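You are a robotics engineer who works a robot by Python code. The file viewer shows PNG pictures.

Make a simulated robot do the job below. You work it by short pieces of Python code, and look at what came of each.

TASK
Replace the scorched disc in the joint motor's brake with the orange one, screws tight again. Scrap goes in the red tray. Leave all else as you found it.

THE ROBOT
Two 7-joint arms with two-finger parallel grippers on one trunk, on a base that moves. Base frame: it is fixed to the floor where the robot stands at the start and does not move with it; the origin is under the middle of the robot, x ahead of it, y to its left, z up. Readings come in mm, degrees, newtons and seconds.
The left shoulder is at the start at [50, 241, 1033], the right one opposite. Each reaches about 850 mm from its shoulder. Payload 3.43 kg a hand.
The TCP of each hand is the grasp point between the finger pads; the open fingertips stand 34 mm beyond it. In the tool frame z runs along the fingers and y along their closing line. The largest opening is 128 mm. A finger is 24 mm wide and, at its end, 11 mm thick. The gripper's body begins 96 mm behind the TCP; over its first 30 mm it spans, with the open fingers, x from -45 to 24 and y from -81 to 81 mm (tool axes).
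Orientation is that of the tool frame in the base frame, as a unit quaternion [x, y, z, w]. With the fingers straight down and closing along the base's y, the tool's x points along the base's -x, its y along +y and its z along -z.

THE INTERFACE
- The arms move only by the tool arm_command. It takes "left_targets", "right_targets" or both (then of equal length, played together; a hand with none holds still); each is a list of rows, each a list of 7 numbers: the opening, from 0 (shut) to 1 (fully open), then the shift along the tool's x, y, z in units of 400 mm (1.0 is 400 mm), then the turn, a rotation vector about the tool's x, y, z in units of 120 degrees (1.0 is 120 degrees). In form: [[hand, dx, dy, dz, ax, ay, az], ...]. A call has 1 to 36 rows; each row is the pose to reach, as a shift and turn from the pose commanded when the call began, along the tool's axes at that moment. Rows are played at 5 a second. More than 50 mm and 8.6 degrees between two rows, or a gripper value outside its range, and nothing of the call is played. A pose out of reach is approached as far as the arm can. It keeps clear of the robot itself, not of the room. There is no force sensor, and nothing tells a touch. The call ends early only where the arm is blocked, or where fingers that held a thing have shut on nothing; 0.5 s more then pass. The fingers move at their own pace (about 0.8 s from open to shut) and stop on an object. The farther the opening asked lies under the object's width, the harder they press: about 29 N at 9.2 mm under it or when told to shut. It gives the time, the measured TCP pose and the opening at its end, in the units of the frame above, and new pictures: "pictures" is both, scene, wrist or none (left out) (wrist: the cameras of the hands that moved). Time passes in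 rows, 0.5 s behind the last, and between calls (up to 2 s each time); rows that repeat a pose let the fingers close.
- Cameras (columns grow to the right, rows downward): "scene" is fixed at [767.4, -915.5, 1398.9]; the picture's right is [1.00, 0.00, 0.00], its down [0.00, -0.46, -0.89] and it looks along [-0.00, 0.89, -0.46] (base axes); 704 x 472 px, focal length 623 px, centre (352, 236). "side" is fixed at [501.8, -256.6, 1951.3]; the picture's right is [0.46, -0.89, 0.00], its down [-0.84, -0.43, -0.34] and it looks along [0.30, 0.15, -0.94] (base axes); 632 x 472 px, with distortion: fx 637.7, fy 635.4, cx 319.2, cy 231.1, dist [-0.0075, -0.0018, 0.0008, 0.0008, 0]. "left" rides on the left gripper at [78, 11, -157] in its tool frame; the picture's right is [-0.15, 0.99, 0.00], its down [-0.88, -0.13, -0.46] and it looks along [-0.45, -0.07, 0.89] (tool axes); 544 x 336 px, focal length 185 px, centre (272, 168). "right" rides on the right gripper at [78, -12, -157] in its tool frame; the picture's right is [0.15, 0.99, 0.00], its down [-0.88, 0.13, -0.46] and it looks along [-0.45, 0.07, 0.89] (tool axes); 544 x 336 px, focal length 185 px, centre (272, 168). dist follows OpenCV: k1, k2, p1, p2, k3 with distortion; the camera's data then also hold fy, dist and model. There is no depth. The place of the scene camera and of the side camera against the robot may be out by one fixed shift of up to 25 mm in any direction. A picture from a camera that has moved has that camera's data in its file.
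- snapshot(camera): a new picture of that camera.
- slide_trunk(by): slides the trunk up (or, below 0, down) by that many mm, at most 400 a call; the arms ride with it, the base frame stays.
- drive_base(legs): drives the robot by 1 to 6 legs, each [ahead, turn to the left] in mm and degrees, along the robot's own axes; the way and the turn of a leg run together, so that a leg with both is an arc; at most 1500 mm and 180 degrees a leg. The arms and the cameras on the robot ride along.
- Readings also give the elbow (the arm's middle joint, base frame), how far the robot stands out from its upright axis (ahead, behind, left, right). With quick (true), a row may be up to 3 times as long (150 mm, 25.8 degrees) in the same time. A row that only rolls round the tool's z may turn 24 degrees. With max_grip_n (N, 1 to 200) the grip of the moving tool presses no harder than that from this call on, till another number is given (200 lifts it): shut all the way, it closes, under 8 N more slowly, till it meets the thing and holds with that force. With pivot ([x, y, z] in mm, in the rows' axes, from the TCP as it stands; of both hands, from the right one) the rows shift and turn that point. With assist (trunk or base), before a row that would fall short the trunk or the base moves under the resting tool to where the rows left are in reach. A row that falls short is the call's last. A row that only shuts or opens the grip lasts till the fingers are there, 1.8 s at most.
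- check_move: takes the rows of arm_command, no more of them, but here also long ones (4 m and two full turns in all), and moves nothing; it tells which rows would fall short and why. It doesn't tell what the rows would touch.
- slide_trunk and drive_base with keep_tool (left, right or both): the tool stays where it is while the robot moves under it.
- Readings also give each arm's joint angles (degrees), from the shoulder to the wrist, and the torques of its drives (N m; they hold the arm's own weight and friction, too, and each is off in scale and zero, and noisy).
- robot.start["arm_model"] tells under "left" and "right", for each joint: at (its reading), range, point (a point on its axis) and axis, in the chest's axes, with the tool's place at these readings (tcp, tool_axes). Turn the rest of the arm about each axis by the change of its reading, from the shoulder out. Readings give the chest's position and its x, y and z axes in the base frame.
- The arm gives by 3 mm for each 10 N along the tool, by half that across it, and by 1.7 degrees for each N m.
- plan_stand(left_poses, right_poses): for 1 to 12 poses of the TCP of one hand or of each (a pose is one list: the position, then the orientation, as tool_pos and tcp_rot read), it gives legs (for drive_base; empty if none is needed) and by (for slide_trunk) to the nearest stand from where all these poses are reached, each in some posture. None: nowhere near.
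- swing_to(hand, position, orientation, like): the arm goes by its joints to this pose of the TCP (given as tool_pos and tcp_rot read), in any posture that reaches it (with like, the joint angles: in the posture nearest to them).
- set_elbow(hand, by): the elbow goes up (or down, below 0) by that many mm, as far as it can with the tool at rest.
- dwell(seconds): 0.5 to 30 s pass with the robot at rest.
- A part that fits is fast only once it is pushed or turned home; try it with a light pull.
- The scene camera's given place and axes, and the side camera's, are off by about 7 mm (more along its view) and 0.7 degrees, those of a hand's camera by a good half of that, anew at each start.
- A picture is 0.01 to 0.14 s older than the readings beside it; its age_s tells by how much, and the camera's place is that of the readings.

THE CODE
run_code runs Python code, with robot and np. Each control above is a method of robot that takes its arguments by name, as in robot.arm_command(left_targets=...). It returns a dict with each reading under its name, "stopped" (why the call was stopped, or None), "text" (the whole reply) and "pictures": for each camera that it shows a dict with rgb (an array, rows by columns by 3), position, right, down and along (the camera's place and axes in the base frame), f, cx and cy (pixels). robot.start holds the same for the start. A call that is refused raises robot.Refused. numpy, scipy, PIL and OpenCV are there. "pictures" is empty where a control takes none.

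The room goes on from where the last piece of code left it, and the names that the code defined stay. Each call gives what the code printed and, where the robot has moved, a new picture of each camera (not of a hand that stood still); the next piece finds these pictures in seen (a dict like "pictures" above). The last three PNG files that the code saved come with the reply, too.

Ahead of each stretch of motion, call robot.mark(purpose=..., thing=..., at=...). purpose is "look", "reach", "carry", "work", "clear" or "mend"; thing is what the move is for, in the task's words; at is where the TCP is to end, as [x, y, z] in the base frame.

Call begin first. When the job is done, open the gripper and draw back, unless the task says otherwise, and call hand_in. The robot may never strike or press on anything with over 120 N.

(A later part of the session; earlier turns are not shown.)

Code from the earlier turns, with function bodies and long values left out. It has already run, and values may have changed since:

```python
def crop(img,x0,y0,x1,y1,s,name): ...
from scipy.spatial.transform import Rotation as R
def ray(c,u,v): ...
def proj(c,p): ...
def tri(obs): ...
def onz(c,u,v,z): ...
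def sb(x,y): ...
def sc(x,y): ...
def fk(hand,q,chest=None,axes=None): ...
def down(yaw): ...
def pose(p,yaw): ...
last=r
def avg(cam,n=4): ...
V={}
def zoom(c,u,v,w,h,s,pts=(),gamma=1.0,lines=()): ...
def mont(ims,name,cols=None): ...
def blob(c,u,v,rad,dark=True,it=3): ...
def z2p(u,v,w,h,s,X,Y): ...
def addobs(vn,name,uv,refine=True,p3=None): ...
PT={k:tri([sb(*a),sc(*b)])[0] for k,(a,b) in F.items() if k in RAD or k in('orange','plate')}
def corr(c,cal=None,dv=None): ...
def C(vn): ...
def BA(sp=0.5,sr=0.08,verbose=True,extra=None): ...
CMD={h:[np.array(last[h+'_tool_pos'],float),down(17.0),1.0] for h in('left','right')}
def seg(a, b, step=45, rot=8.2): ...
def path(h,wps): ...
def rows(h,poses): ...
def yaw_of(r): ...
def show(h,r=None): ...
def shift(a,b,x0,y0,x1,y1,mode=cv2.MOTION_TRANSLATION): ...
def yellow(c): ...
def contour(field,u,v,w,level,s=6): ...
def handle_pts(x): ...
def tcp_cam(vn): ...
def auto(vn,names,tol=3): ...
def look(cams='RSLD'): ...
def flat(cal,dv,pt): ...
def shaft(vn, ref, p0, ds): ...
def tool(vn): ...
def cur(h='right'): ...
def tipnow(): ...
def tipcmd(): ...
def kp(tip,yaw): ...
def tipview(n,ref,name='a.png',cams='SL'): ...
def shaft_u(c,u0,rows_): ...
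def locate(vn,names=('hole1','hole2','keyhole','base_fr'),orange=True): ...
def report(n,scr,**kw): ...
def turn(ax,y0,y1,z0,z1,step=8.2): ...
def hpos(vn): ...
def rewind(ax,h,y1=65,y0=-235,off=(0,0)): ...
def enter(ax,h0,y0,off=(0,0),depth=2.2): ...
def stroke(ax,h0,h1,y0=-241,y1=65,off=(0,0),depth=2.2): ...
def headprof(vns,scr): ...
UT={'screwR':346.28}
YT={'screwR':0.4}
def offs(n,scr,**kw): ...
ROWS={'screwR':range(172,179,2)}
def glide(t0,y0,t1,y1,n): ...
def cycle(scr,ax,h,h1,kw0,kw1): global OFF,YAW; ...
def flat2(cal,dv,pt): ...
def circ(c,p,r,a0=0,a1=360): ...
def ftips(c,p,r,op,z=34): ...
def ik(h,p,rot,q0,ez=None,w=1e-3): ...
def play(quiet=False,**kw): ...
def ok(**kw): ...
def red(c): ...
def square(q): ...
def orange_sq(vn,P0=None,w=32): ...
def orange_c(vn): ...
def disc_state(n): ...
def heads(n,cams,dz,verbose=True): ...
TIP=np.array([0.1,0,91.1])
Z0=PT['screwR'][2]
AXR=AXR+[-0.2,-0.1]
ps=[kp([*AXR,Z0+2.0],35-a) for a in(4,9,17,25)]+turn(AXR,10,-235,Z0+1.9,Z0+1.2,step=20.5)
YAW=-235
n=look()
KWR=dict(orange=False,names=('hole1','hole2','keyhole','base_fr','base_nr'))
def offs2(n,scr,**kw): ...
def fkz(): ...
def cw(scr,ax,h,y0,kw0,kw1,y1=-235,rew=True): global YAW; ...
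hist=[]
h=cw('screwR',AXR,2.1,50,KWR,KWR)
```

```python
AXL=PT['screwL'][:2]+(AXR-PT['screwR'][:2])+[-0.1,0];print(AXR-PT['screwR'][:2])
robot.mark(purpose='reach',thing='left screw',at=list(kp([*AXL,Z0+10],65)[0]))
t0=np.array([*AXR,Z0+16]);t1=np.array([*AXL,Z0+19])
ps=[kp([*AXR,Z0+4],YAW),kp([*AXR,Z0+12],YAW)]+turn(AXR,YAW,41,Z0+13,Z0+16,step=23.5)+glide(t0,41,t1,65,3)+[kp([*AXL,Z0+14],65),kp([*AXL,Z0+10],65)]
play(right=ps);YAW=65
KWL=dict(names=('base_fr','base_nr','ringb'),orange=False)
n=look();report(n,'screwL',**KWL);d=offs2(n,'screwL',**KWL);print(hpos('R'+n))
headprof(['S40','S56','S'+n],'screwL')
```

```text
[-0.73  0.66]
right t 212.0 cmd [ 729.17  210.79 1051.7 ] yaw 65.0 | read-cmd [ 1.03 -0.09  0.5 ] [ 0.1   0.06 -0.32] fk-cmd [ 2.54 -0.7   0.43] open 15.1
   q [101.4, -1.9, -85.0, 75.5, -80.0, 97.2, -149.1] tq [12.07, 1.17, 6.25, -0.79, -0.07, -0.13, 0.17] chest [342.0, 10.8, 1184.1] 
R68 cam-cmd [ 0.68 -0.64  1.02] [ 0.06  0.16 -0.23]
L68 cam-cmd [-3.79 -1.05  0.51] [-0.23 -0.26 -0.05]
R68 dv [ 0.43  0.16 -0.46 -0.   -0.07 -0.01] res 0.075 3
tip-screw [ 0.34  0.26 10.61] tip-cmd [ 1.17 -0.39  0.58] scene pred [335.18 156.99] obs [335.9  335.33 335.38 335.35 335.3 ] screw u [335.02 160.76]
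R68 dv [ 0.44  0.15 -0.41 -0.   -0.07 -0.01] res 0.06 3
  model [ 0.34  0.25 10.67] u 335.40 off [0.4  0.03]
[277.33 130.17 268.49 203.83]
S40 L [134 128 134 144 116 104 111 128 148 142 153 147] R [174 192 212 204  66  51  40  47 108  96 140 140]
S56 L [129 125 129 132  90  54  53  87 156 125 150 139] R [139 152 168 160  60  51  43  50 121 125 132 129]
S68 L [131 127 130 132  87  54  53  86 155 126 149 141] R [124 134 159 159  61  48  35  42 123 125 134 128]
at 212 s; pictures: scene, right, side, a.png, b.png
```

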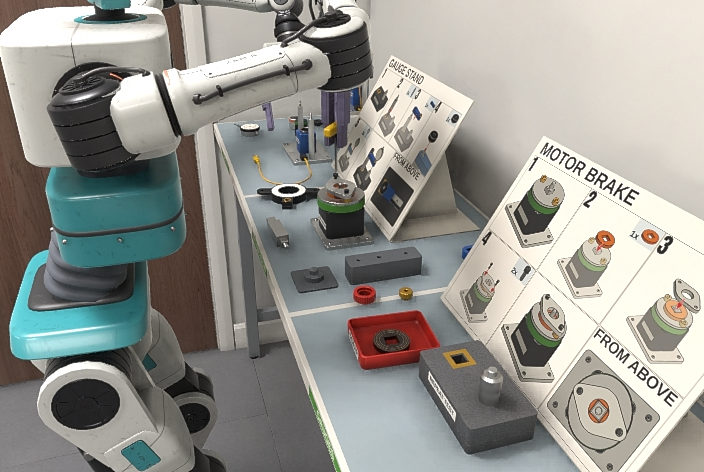

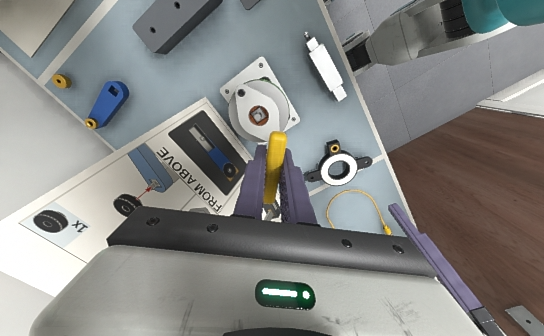

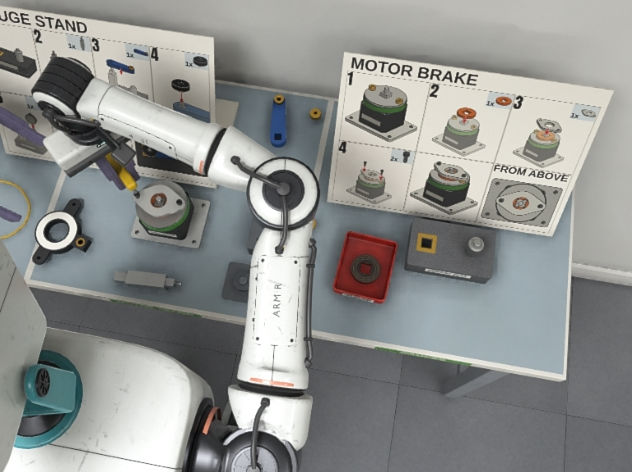

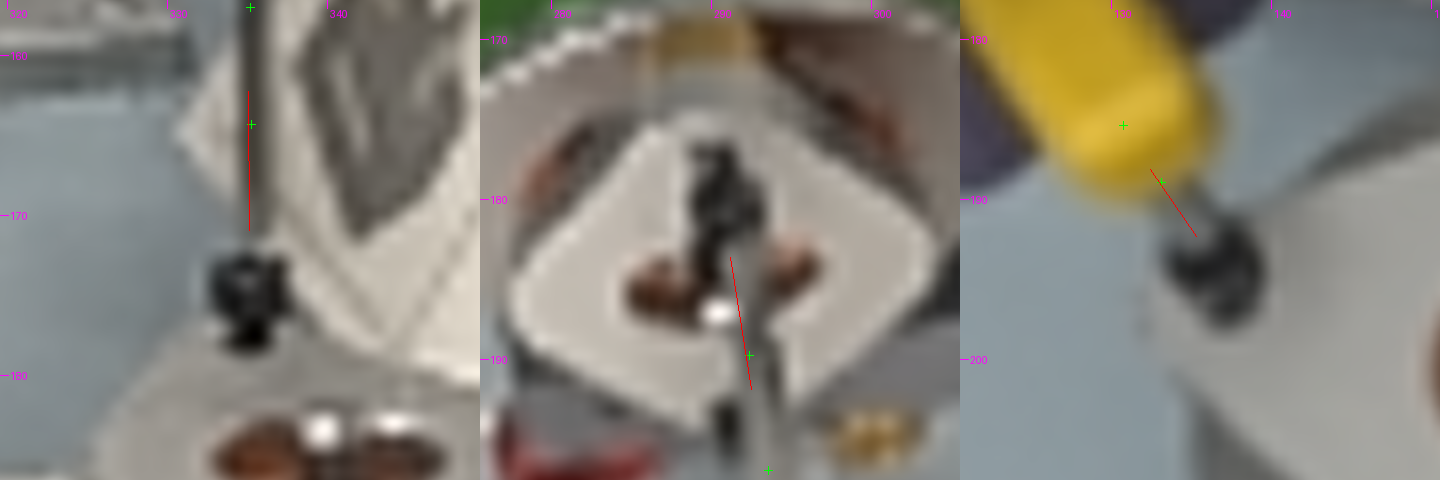

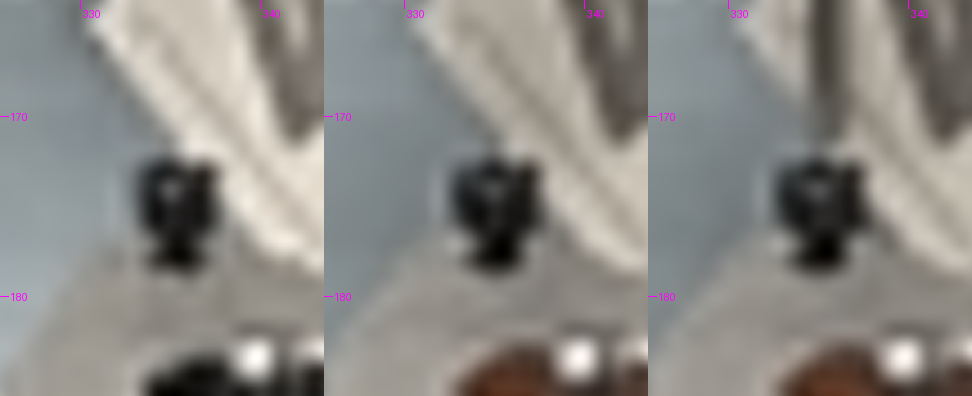

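```python
robot.mark(purpose='work',thing='left screw',at=list(kp([*AXL,Z0],65)[0]))
AXL=AXL+[-0.4,-0.1]
KWL1=dict(names=('base_fr','base_nr'),orange=False)
hist=[];h=cw('screwL',AXL,5.0,65,KWL,KWL1,rew=False)
headprof(['S68']+hist+['S35','S33','S31'],'screwL')
```

```text
R69 cam-cmd [ 0.68 -0.64  1.02] [ 0.06  0.16 -0.23]
R69 dv [ 0.43  0.17 -0.49 -0.   -0.07 -0.01] res 0.075 3
  model [ 0.34  0.27 10.59] u 335.43 off [0.41 0.06]
R70 cam-cmd [ 0.42 -0.85  1.31] [ 0.19 -0.22 -0.4 ]
R70 dv [ 0.14 -0.22  0.32 -0.03 -0.01  0.01] res 0.12 2
END h 4.18 tip [-0.45 -0.38  3.4 ] rel depth -0.78 fk z 1.3 tq [10.49, 2.05, 4.6, -2.71, 0.22, -0.16, 0.24]
S68 L [131 127 130 132  87  54  53  86 155 126 149 141] R [124 134 159 159  61  48  35  42 123 125 134 128]
S70 L [134 133 133 132 100  78  84  85 132 126 147 139] R [143 161 171 172 101  48  32  35 106 121 129 122]
S35 L [167 164 168 169 117  88  93 109 145 142 153 146] R [195 210 225 231  89  58  42  52 128  96 140 136]
S33 L [164 166 166 165 132  74  71  88 125 143 152 145] R [214 233 246 246 164  68  40  48 105  97 141 136]
S31 L [168 164 165 164 171  93  74  78  98 144 156 148] R [196 213 225 227 208  77  37  39  41 102 140 137]
at 217 s; pictures: scene, right, side, b.png
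```

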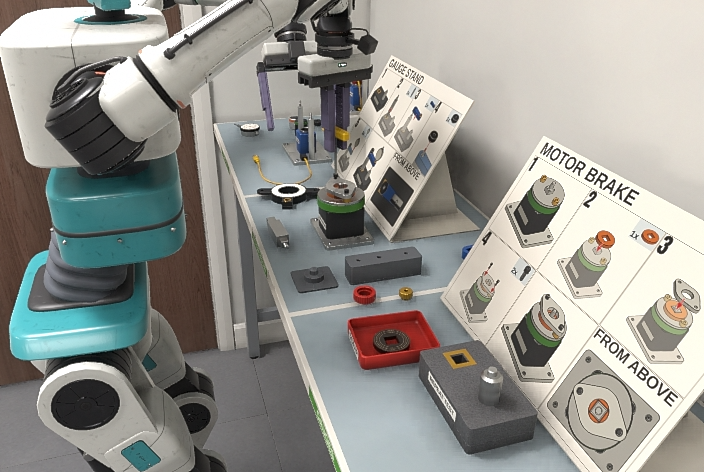

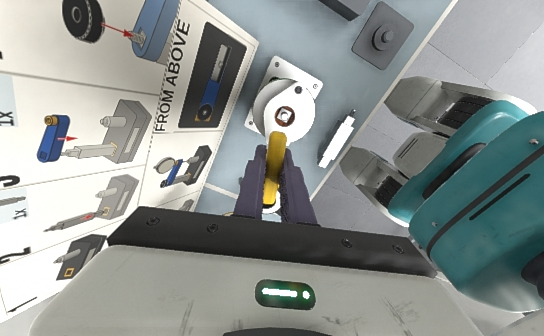

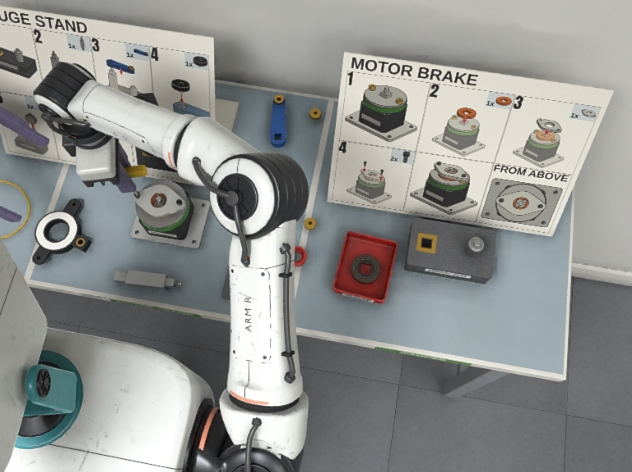

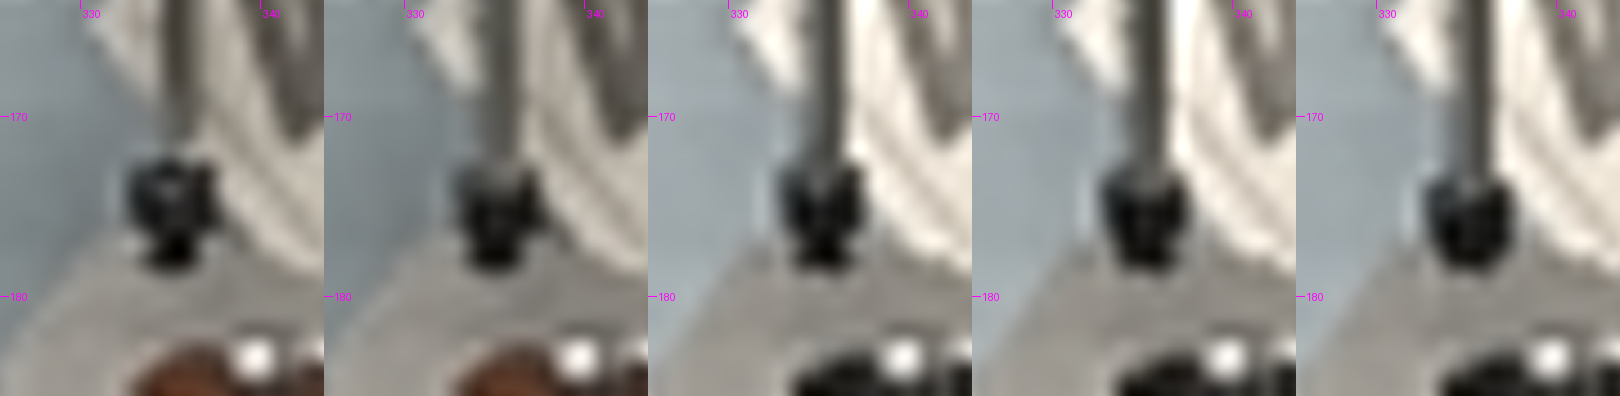

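```python
h=4.2
for i in range(4):
    h=cw('screwL',AXL,h,67,KWL,KWL1)
    if abs(last['right_joint torques'][6]-0.2)>0.2: break
headprof(hist[-3:]+['S27','S25','S24'],'screwL');print(hpos('R'+hist[-1][1:]))
```

```text
R71 cam-cmd [ 0.27 -1.19  0.25] [-0.16  0.13 -0.23]
R71 dv [ 0.06  0.25 -0.21  0.02 -0.02  0.05] res 0.09 3
  model [-1.25 -0.57  9.09] u 334.96 off [-0.88 -0.79]
R72 cam-cmd [ 0.62 -1.26  0.4 ] [ 0.26 -0.09  0.1 ]
R72 dv [ 0.01 -0.26  0.12 -0.03  0.    0.04] res 0.09 2
END h 3.38 tip [-0.32 -0.44  1.49] rel depth -1.89 fk z 1.1 tq [11.19, 1.69, 4.76, -3.24, 0.08, -0.09, 0.23]
R73 cam-cmd [ 0.31 -1.63  0.14] [ 0.01 -0.   -0.17]
R73 dv [ 0.31  0.26 -0.43  0.01 -0.06  0.07] res 0.12 3
  model [-0.26 -0.45  7.95] u 335.19 off [-0.12 -0.67]
R74 cam-cmd [ 0.95 -1.01  0.42] [-0.35 -0.1   0.14]
R74 dv [-0.34  0.17 -0.01  0.02  0.04 -0.01] res 0.015 2
END h 2.55 tip [-0.41 -0.18  0.65] rel depth -1.90 fk z 0.2 tq [11.87, 1.74, 5.65, -3.7, 0.04, -0.51, 0.26]
R75 cam-cmd [ 1.08 -0.75  1.92] [-0.09 -0.26 -0.1 ]
R75 dv [-0.33  0.62 -1.05  0.04  0.02  0.01] res 0.12 3
  model [0.07 0.99 8.3 ] u 335.46 off [0.28 0.78]
R76 cam-cmd [ 0.95 -0.39  0.34] [-0.03 -0.12  0.11]
R76 dv [-0.24 -0.34  0.31 -0.05  0.04 -0.01] res 0.09 2
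END h 1.72 tip [-0.35 -0.15 -0.  ] rel depth -1.73 fk z 0.1 tq [11.84, 2.44, 5.7, -2.55, 0.04, -0.14, 0.27]
R77 cam-cmd [ 0.08  0.93 -0.25] [-0.08  0.05 -0.29]
R77 dv [ 0.26 -0.39  0.74 -0.03 -0.04  0.11] res 0.15 3
  model [-0.81  1.1   7.01] u 335.02 off [-0.57  0.89]
R78 cam-cmd [ 0.65 -0.84  0.48] [-0.16 -0.06 -0.27]
R78 dv [-0.08  0.39  0.01  0.05  0.01 -0.05] res 0.12 2
END h 0.90 tip [-0.2  -0.   -0.92] rel depth -1.82 fk z -0.2 tq [10.91, 1.38, 4.41, -2.2, 0.17, 0.03, 0.24]
S74 L [138 133 133 132 133  79  67  69  87 119 147 142] R [135 149 159 161 159  80  28  20  38 105 128 124]
S76 L [134 132 130 128 131 122  66  62  72 104 147 142] R [148 166 175 160 155 102  45  17  29  91 129 125]
S78 L [135 132 130 127 130 132  90  62  71  90 149 142] R [145 165 173 174 164 108  50  21  26  43 134 125]
S27 L [166 167 166 163 168 157  87  80  75 122 157 149] R [216 238 249 249 233 144  54  34  36  99 143 137]
S25 L [165 166 165 162 168 174 118  82  68  86 154 151] R [217 239 250 248 233 156  63  40  29  48 146 138]
S24 L [162 156 161 161 158 169 140  87  72  76 125 157] R [174 181 197 195 200 160  94  43  30  40 111 142]
[277.02 130.5  268.37 204.83]
at 249 s; pictures: scene, right, side, b.png
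```

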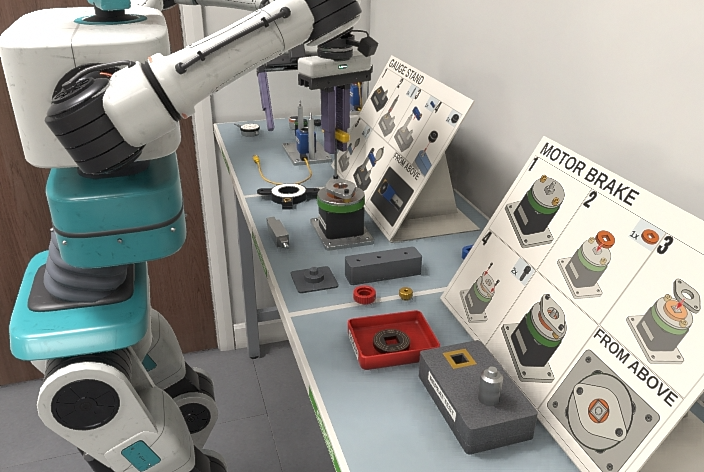

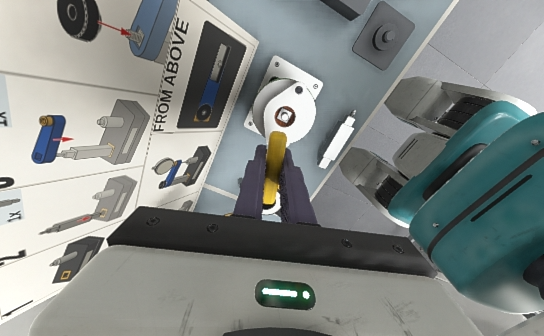

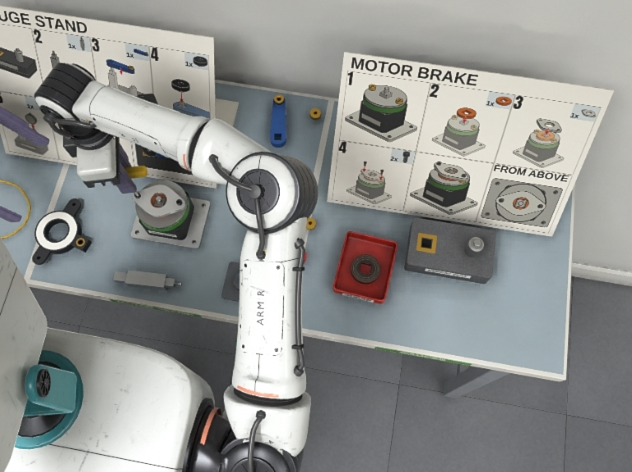

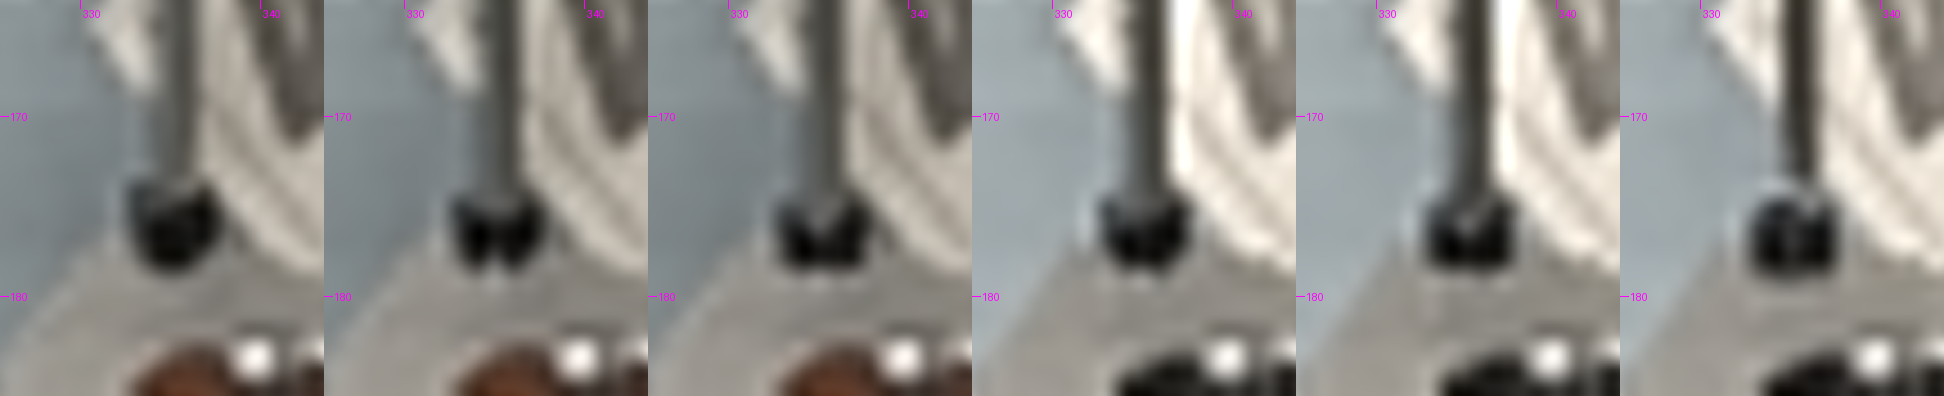

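```python
h=cw('screwL',AXL,0.85,67,KWL,dict(names=('base_nl','base_fl','ringb'),orange=False),y1=-140)
def tq(): return last['right_joint torques'][6]-0.21
def lag():
    return np.degrees((R.from_quat(last['right_tcp_rot'])*CMD['right'][1].inv()).as_rotvec())[2]
def creep(ax,z,lim,step=12,ymin=-238):
    global YAW
    while YAW-step>=ymin and abs(tq())<lim:
        play(right=[kp([*ax,Z0+z],YAW-step)],quiet=True);YAW-=step
        print(YAW,'tq %.2f lag %.2f open %.1f fkz %.1f'%(tq(),lag(),last['right_opening'],fkz()))
creep(AXL,-2.3,0.17)
n=look('RS');headprof(['S78','S'+n,'S25','S24'],'screwL');print(hpos('R'+n))
```

```text
R79 cam-cmd [ 1.44 -0.29  0.38] [-0.11 -0.21  0.04]
R79 dv [-0.07  0.04 -0.01 -0.   -0.    0.09] res 0.075 3
  model [0.72 0.05 6.05] u 335.47 off [ 0.68 -0.16]
R80 cam-cmd [ 1.61 -1.33  0.7 ] [ 0.4  -0.22 -0.23]
R80 dv [-0.66 -0.5   0.03 -0.08  0.07  0.01] res 0.285 3
END h 0.29 tip [-0.14 -1.05 -1.2 ] rel depth -1.49 fk z 0.1 tq [11.1, 1.19, 5.42, -1.22, 0.03, 0.19, 0.24]
-152 tq -0.03 lag -0.12 open 15.1 fkz 0.2
-164 tq 0.03 lag -0.02 open 15.1 fkz 0.3
-176 tq 0.05 lag 0.24 open 15.1 fkz -0.3
-188 tq 0.07 lag -0.02 open 15.1 fkz -0.0
-200 tq -0.03 lag 0.08 open 15.1 fkz -0.0
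-212 tq 0.04 lag 0.20 open 15.1 fkz -0.7
-224 tq -0.01 lag 0.10 open 15.1 fkz 0.5
-236 tq 0.05 lag 0.21 open 15.1 fkz 0.5
R81 cam-cmd [-0.04 -0.72  0.4 ] [ 0.12 -0.13  0.18]
S78 L [135 132 130 127 130 132  90  62  71  90 149 142] R [145 165 173 174 164 108  50  21  26  43 134 125]
S81 L [136 134 133 128 129 131 105  73  80  82 136 146] R [146 165 175 174 164 105  60  28  24  36 104 132]
S25 L [165 166 165 162 168 174 118  82  68  86 154 151] R [217 239 250 248 233 156  63  40  29  48 146 138]
S24 L [162 156 161 161 158 169 140  87  72  76 125 157] R [174 181 197 195 200 160  94  43  30  40 111 142]
[276.96 130.5  268.55 204.83]
at 261 s; pictures: scene, side, b.png
```

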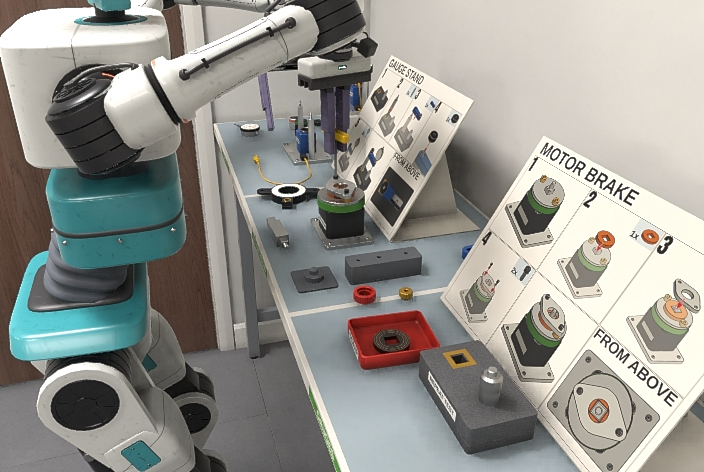

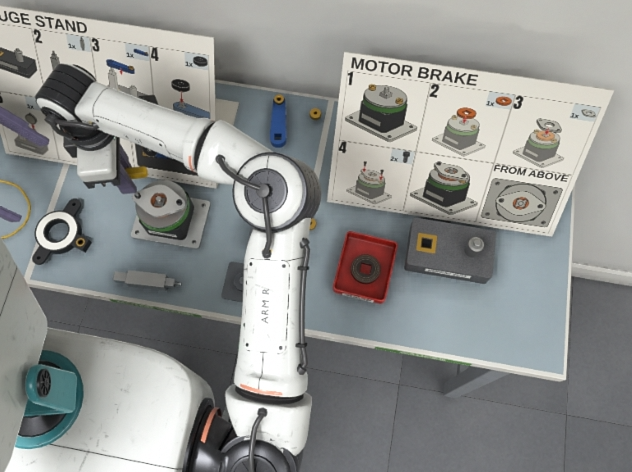

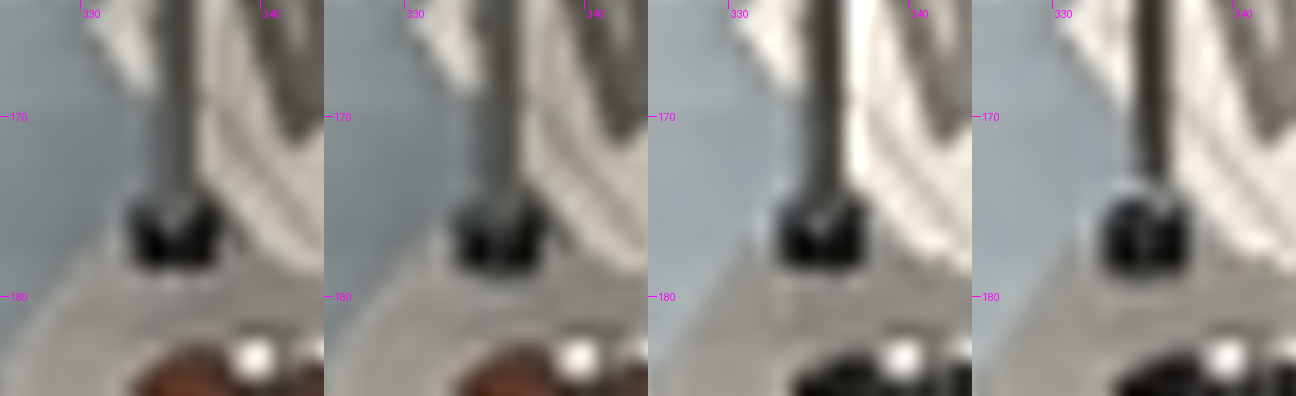

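```python
KWL2=dict(names=('base_nl','base_fl','ringb'),orange=False)
play(right=rewind(AXL,0.1,y1=YAW,y0=-54),quiet=True);YAW=-54
n=look('RS');d=offs2(n,'screwL',**KWL2);assert np.abs(d).max()<2.5
AXL=AXL-0.6*d
play(right=enter(AXL,0.0,-54,off=-0.2*d,depth=2.4)+[kp([*AXL,Z0-2.4],-54-a) for a in(4,9,15)]);YAW=-69
creep(AXL,-2.4,0.17,ymin=-170)
n=look('RS');p,r=locate('R'+n,**KWL2);print(p+r.apply(TIP)-PT['screwL']);headprof(['S81','S'+n,'S24'],'screwL');print(hpos('R'+n))
```

```text
R82 cam-cmd [ 0.8  -2.31  0.14] [ 0.04 -0.07  0.02]
R82 dv [ 0.53  0.41 -0.2   0.05 -0.07  0.03] res 0.075 3
  model [ 0.62 -1.07  4.89] u 335.63 off [ 0.73 -1.29]
right t 264.5 cmd [ 728.41  211.24 1039.3 ] yaw -69.0 | read-cmd [ 1.39 -1.44  0.  ] [-0.16 -0.03  0.35] fk-cmd [ 0.59 -1.32  0.03] open 15.1
   q [101.7, -1.9, -87.3, 76.1, -79.2, 95.1, -15.6] tq [11.63, -0.4, 5.44, -1.27, 0.12, -0.53, 0.28] chest [340.5, 9.8, 1181.7] 
-81 tq 0.17 lag 0.08 open 15.1 fkz -0.0
R83 cam-cmd [ 0.87 -2.53  1.06] [ 0.05 -0.06  0.03]
R83 dv [ 0.53  0.18 -0.46  0.04 -0.06  0.11] res 0.165 3
[ 0.33 -0.76 -1.8 ]
S81 L [136 134 133 128 129 131 105  73  80  82 136 146] R [146 165 175 174 164 105  60  28  24  36 104 132]
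S83 L [143 138 135 130 132 130  99  64  75  80 126 152] R [137 150 161 160 156 106  57  23  21  37 105 133]
S24 L [162 156 161 161 158 169 140  87  72  76 125 157] R [174 181 197 195 200 160  94  43  30  40 111 142]
[277.32 129.83 274.62 173.17]
at 265 s; pictures: scene, right, side, b.png
```

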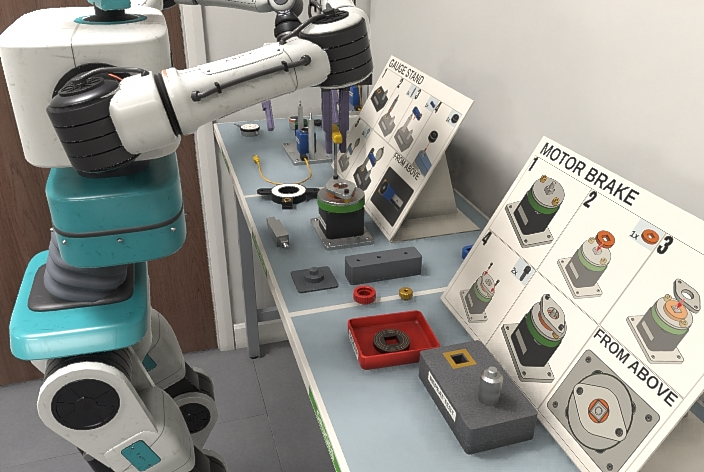

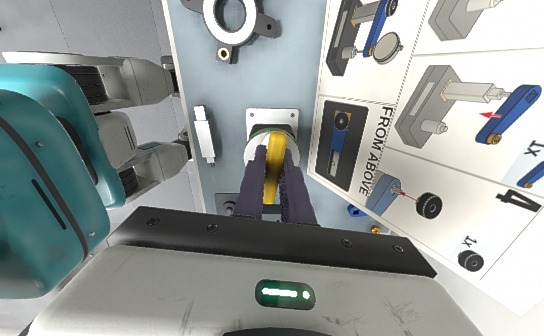

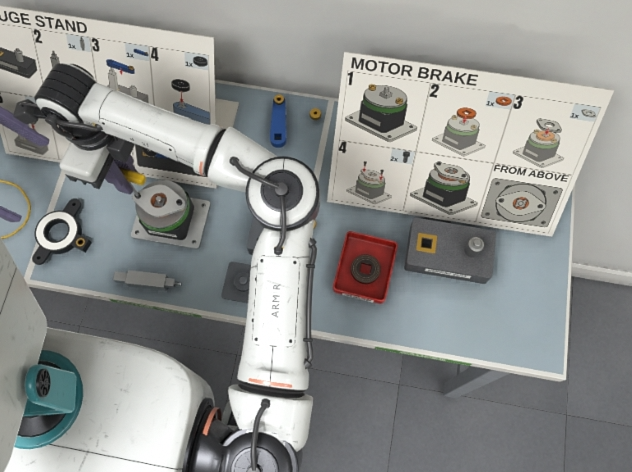

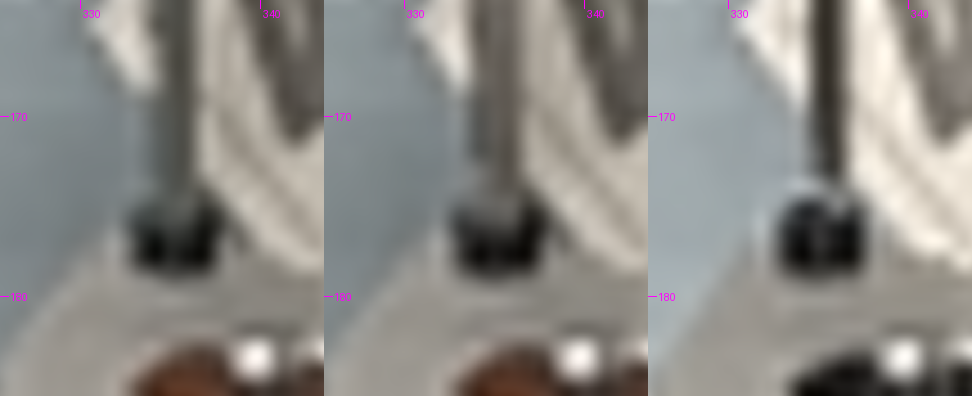

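```python
def creep(ax,z,lim,step=12,ymin=-238,omax=16.5):
    global YAW
    while YAW-step>=ymin and abs(tq())<lim and last['right_opening']<omax:
        play(right=[kp([*ax,Z0+z],YAW-step)],quiet=True);YAW-=step
        print(YAW,'tq %.2f lag %.2f open %.1f fkz %.1f'%(tq(),lag(),last['right_opening'],fkz()))
AXL=AXL+[-0.2,0.5]
creep(AXL,-2.7,0.6,step=7,ymin=-125)
n=look('RS');p,r=locate('R'+n,**KWL2);print(p+r.apply(TIP)-PT['screwL'])
mont([zoom(V[v],274,165,60,90,9) for v in('R82','R83','R'+n)],'a.png')
```

```text
-88 tq 0.22 lag 0.43 open 15.1 fkz 0.1
-95 tq 0.32 lag 0.54 open 15.1 fkz 0.0
-102 tq 0.33 lag 0.55 open 15.1 fkz 0.5
-109 tq 0.42 lag 0.77 open 15.1 fkz 0.2
-116 tq 0.54 lag 0.68 open 15.2 fkz -0.2
-123 tq 0.59 lag 1.15 open 15.2 fkz 0.5
R84 cam-cmd [ 1.74 -3.96  1.35] [ 0.14 -0.15  1.15]
R84 dv [-0.33  0.6  -0.23  0.06  0.03  0.01] res 0.57 3
[-0.26 -1.1  -1.62]
at 268 s; pictures: scene, right, side, a.png
```

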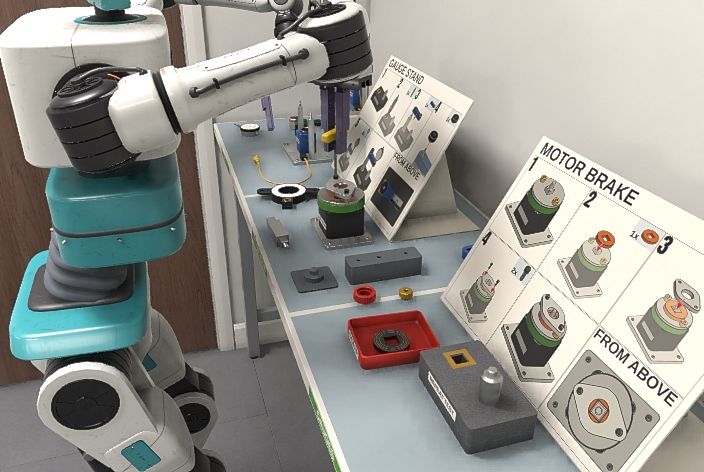

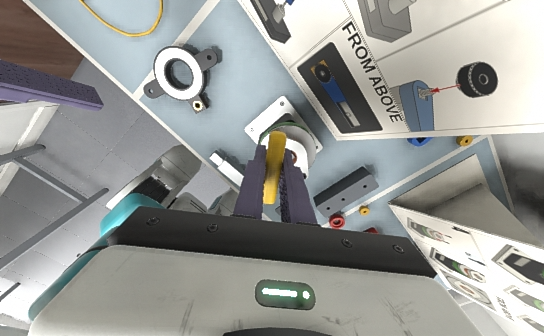

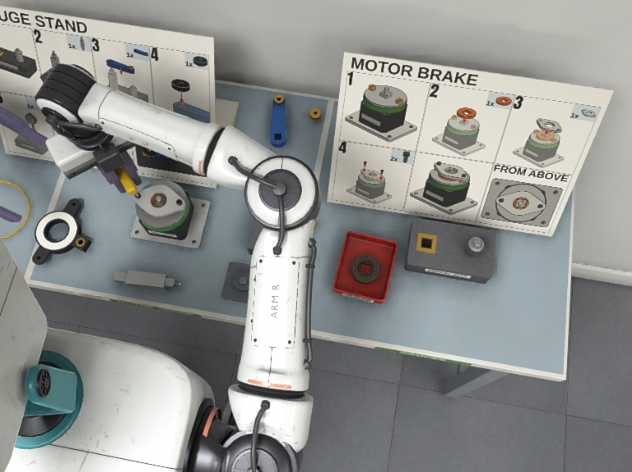

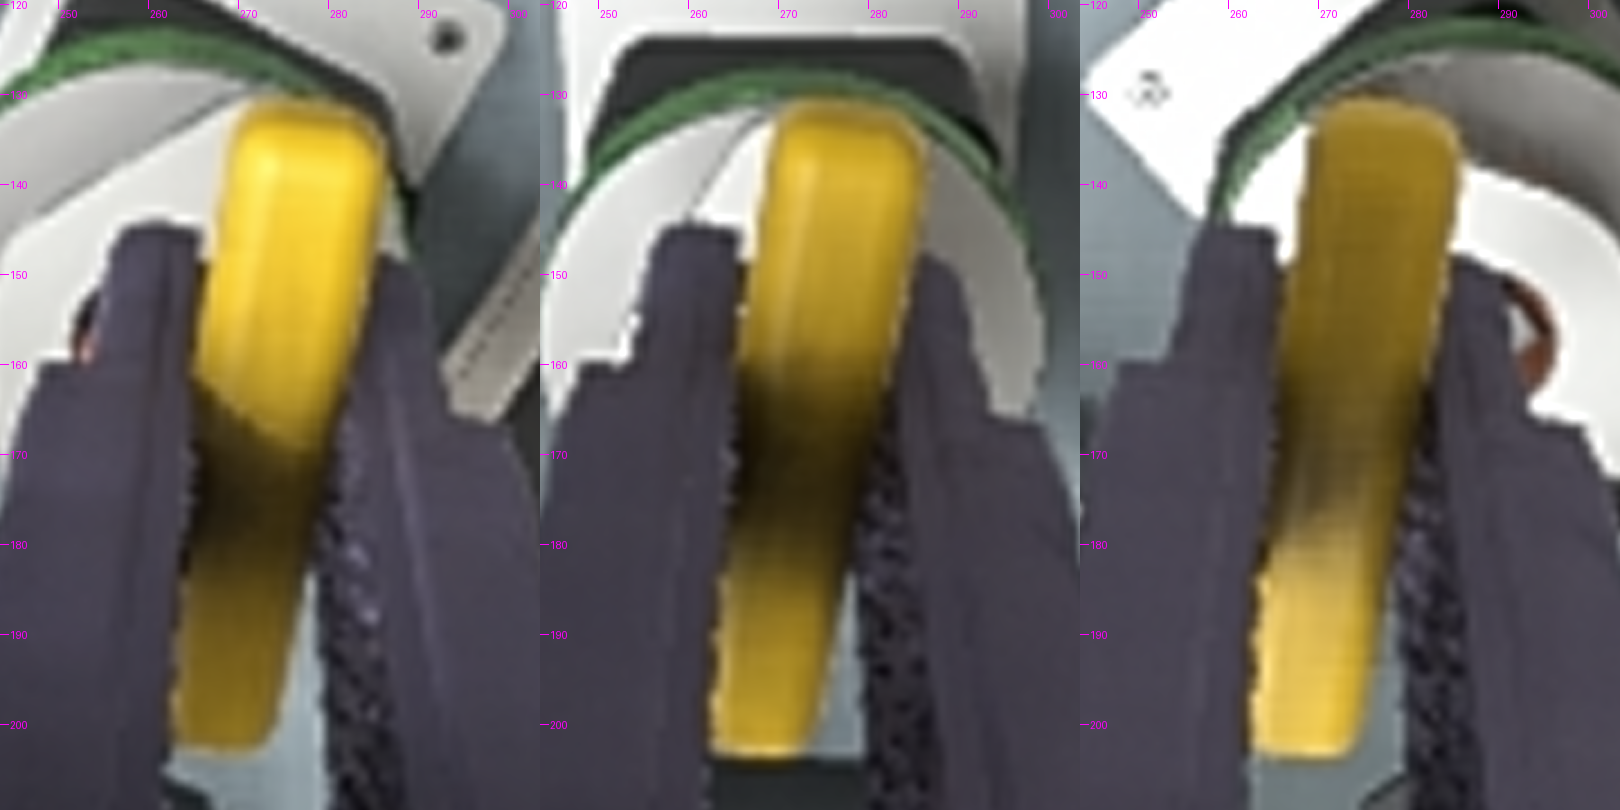

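```python
creep(AXL,-2.7,0.8,step=6,ymin=-136,omax=16)
```

```text
-129 tq 0.67 lag 1.21 open 15.2 fkz 0.5
-135 tq 0.73 lag 1.16 open 15.3 fkz 0.4
at 269 s; pictures: scene, right, side
```

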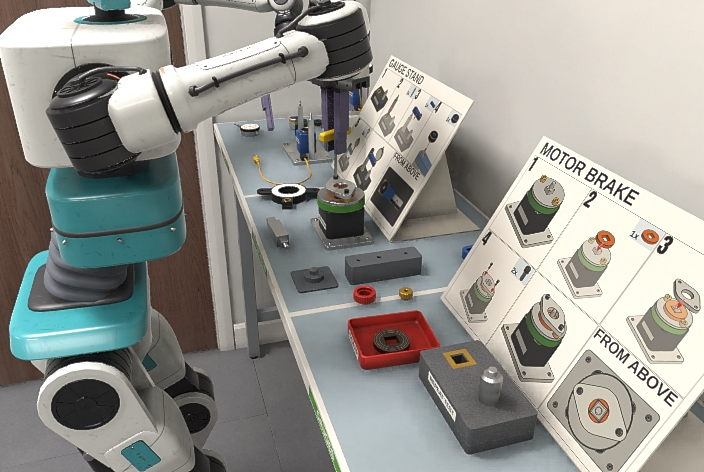

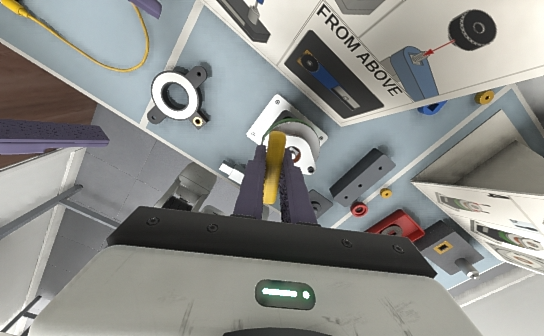

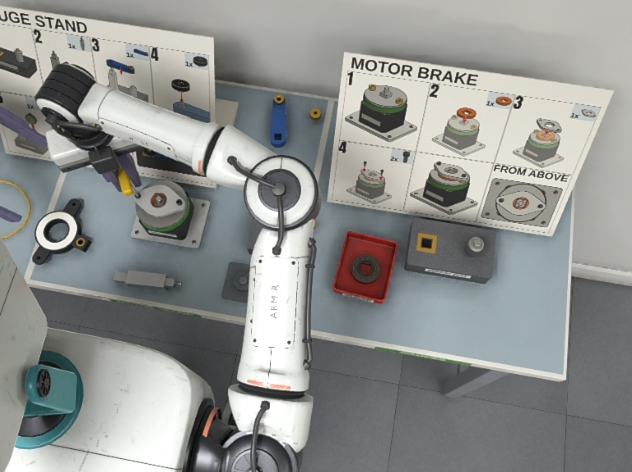

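```python
creep(AXL,-2.7,0.97,step=8,ymin=-168,omax=15.9)
n=look('R');mont([zoom(V[v],274,165,60,90,9) for v in('R84','R'+n)],'a.png')
```

```text
-143 tq 0.80 lag 1.43 open 15.3 fkz 0.1
-151 tq 0.87 lag 1.63 open 16.4 fkz 0.2
R85 cam-cmd [ 1.72 -2.13  0.85] [-0.01 -0.24  1.68]
at 270 s; pictures: scene, right, side, a.png
```

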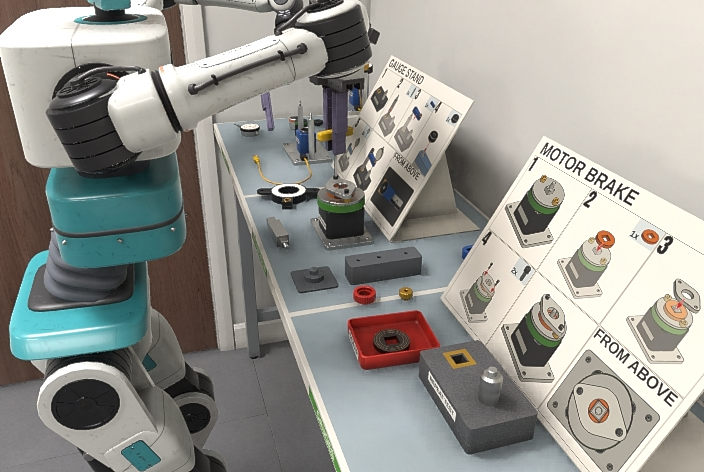

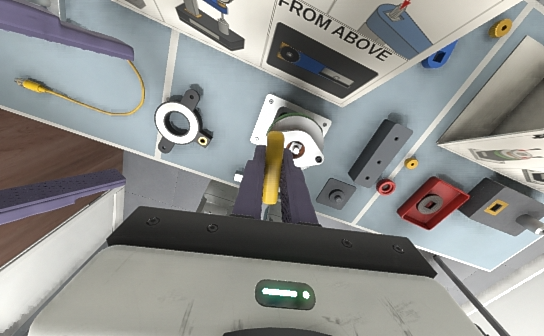

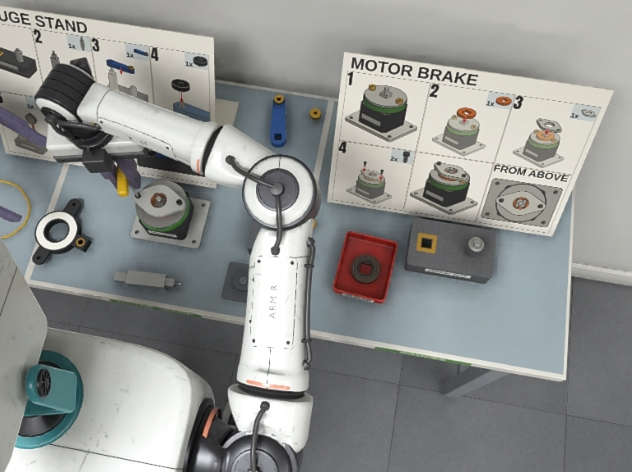

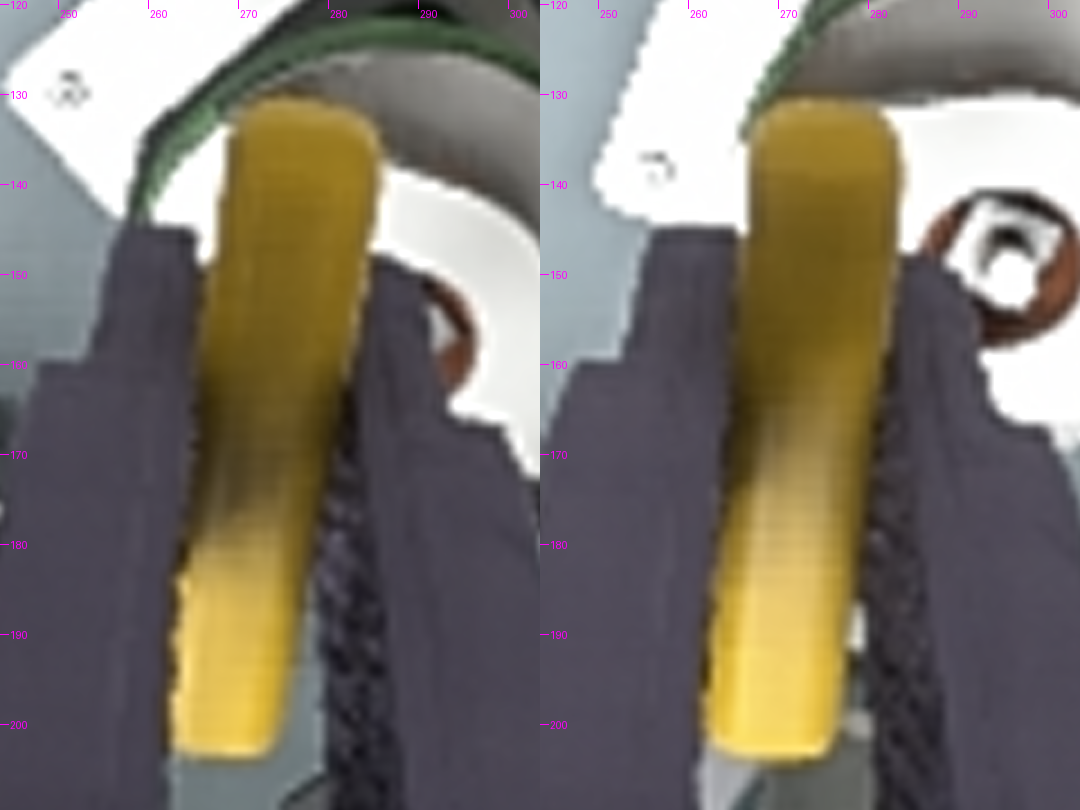

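```python
robot.mark(purpose='reach',thing='right screw',at=list(kp([*AXR,Z0+6],65)[0]))
AXR=PT['screwR'][:2]+[-1.0,0.9]
y=YAW+5.5
t0=np.array([*AXL,Z0+13]);t1=np.array([*AXR,Z0+14])
ps=[kp([*AXL,Z0-2.2],y),kp([*AXL,Z0+2],y),kp([*AXL,Z0+9],y)]+turn(AXL,y,41,Z0+11,Z0+13,step=23.5)+glide(t0,41,t1,65,3)+[kp([*AXR,Z0+9.5],65),kp([*AXR,Z0+6],65)]
play(right=ps);YAW=65
n=look();report(n,'screwR',**KWR);d=offs2(n,'screwR',**KWR);print(hpos('R'+n))
```

```text
Traceback (most recent call last):
  File "code67", line 7, in <module>
    play(right=ps);YAW=65
    ~~~~^^^^^^^^^^
  File "code40", line 4, in play
    r=_play(quiet=quiet,**kw)
  File "code7", line 32, in play
    r=robot.arm_command(**{h+'_targets':rows(h,ps[h]) for h in hs},**kw);last=r
Refused: row 4 steps farther than a row can; nothing moved
at 270 s; pictures: scene, side
```

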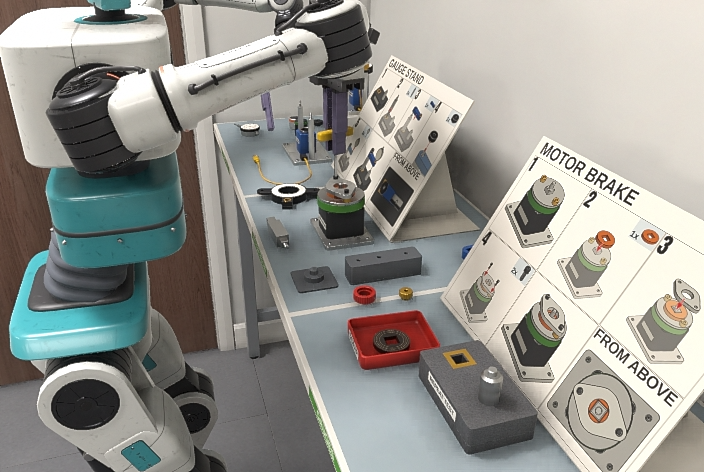

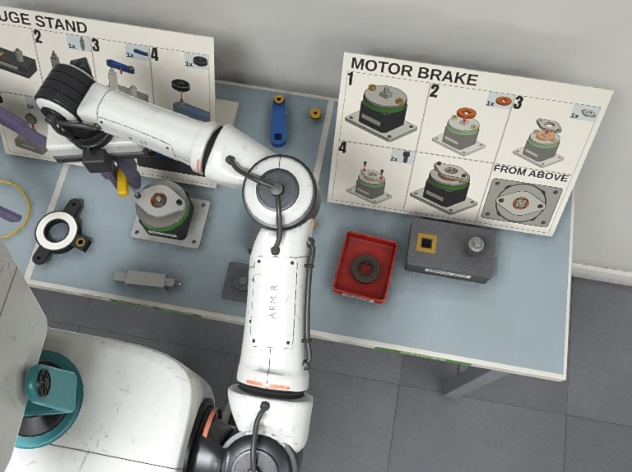

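```python
ps=[kp([*AXL,Z0-2.2],y),kp([*AXL,Z0+3],y),kp([*AXL,Z0+11],y)]+turn(AXL,y,41,Z0+11,Z0+13,step=23.5)+glide(t0,41,t1,65,3)+[kp([*AXR,Z0+9.5],65),kp([*AXR,Z0+6],65)]
play(right=ps);YAW=65
n=look();report(n,'screwR',**KWR);d=offs2(n,'screwR',**KWR);print(hpos('R'+n))
```

```text
right t 273.8 cmd [ 750.75  139.98 1047.7 ] yaw 65.0 | read-cmd [ 0.25 -0.28  1.2 ] [ 0.    0.   -0.22] fk-cmd [ 0.82  1.48 -0.77] open 15.3
   q [96.8, 11.0, -80.2, 89.0, -83.5, 101.1, -148.6] tq [12.26, -0.46, 6.8, -0.81, 0.03, -0.19, 0.17] chest [341.2, 11.5, 1182.8] 
R86 cam-cmd [1.31 0.29 0.37] [-0.07 -0.15 -0.27]
L86 cam-cmd [-3.81 -1.34  0.59] [-0.22 -0.25 -0.05]
R86 dv [-0.45  0.3   0.26  0.05  0.05  0.04] res 0.135 5
tip-screw [-0.17  1.6   6.67] tip-cmd [0.83 0.7  0.67] scene pred [345.86 172.27] obs [345.36 349.19 346.06 346.04 346.04] screw u [345.99 174.47]
R86 dv [-0.44  0.3   0.25  0.05  0.05  0.05] res 0.12 5
  model [-0.18  1.6   6.66] u 346.03 off [-0.17  1.36]
[277.38 129.5  268.45 203.17]
at 274 s; pictures: scene, right, side, a.png
```

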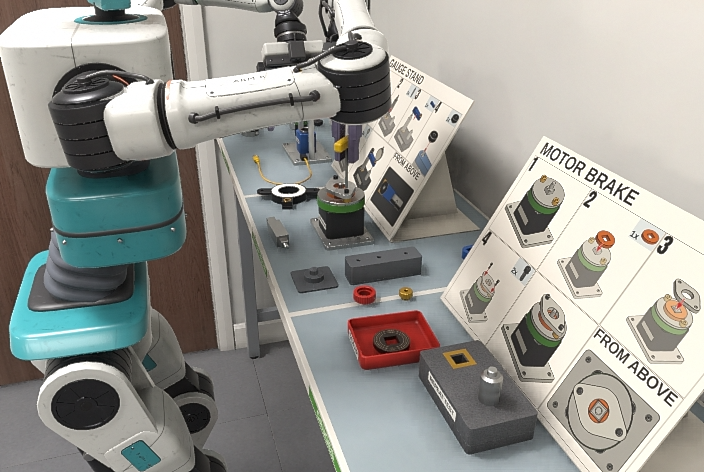

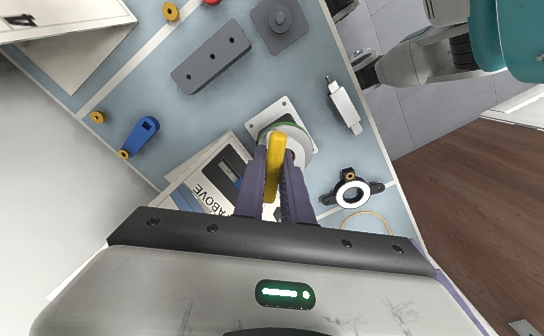

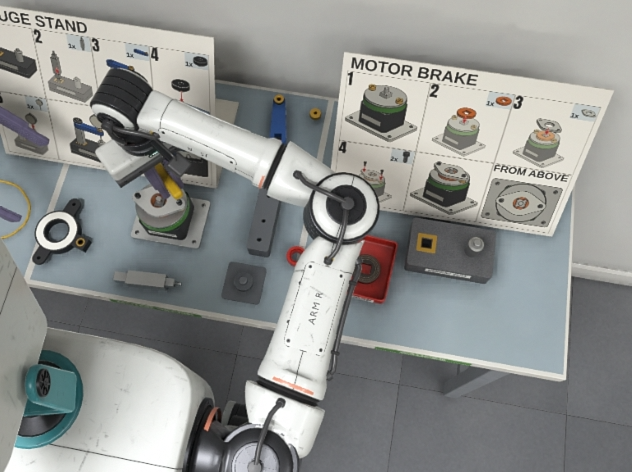

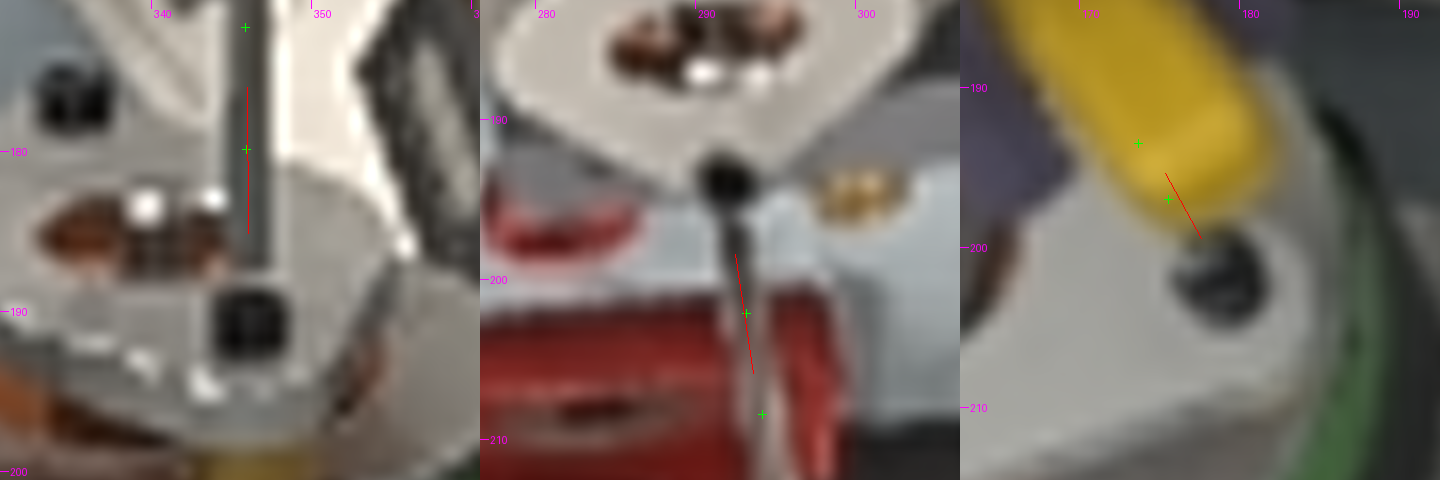

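```python
robot.mark(purpose='work',thing='right screw',at=list(kp([*AXR,Z0-2],65)[0]))
AXR=AXR+[0.1,-0.7]
play(right=stroke(AXR,1.0,0.2,y0=65,y1=-235,off=(0,-0.45),depth=2.4));YAW=-235
n=look('RS');p,r=locate('R'+n,**KWR);print('tip',p+r.apply(TIP)-PT['screwR'],'tq',tq(),lag())
headprof(['S86','S'+n,'S7'],'screwR')
```

```text
right t 278.1 cmd [ 750.75  139.27 1039.5 ] yaw 125.0 | read-cmd [ 0.95 -0.27  2.9 ] [0.41 0.04 0.23] fk-cmd [0.49 0.96 2.15] open 15.3
   q [110.4, 11.8, -97.8, 89.7, -69.9, 86.5, 147.7] tq [10.42, -0.19, 4.16, -1.63, 0.08, 0.32, 0.26] chest [340.8, 11.6, 1182.4] 
R87 cam-cmd [-0.02 -0.34  4.1 ] [ 0.33 -0.04  0.2 ]
R87 dv [ 0.18  0.15 -0.19  0.03 -0.01  0.03] res 0.24 5
tip [-0.67  0.64  1.74] tq 0.05000000000000002 0.23005784080140462
S86 L [254  86  55  59 120 131  88  65  65  64  95 132] R [165 166 166 164 158 170  89  42  36  43 103 133]
S87 L [251  89  68  65 103 128 100  57  52  54  89 129] R [150 151 149 149 149 151 113  54  30  36  43 131]
S7 L [252  77  37  39  48 119 130  68  54  53  79 137] R [154 149 144 149 155 157 158  56  36  36  51 150]
at 278 s; pictures: scene, right, side, b.png
```

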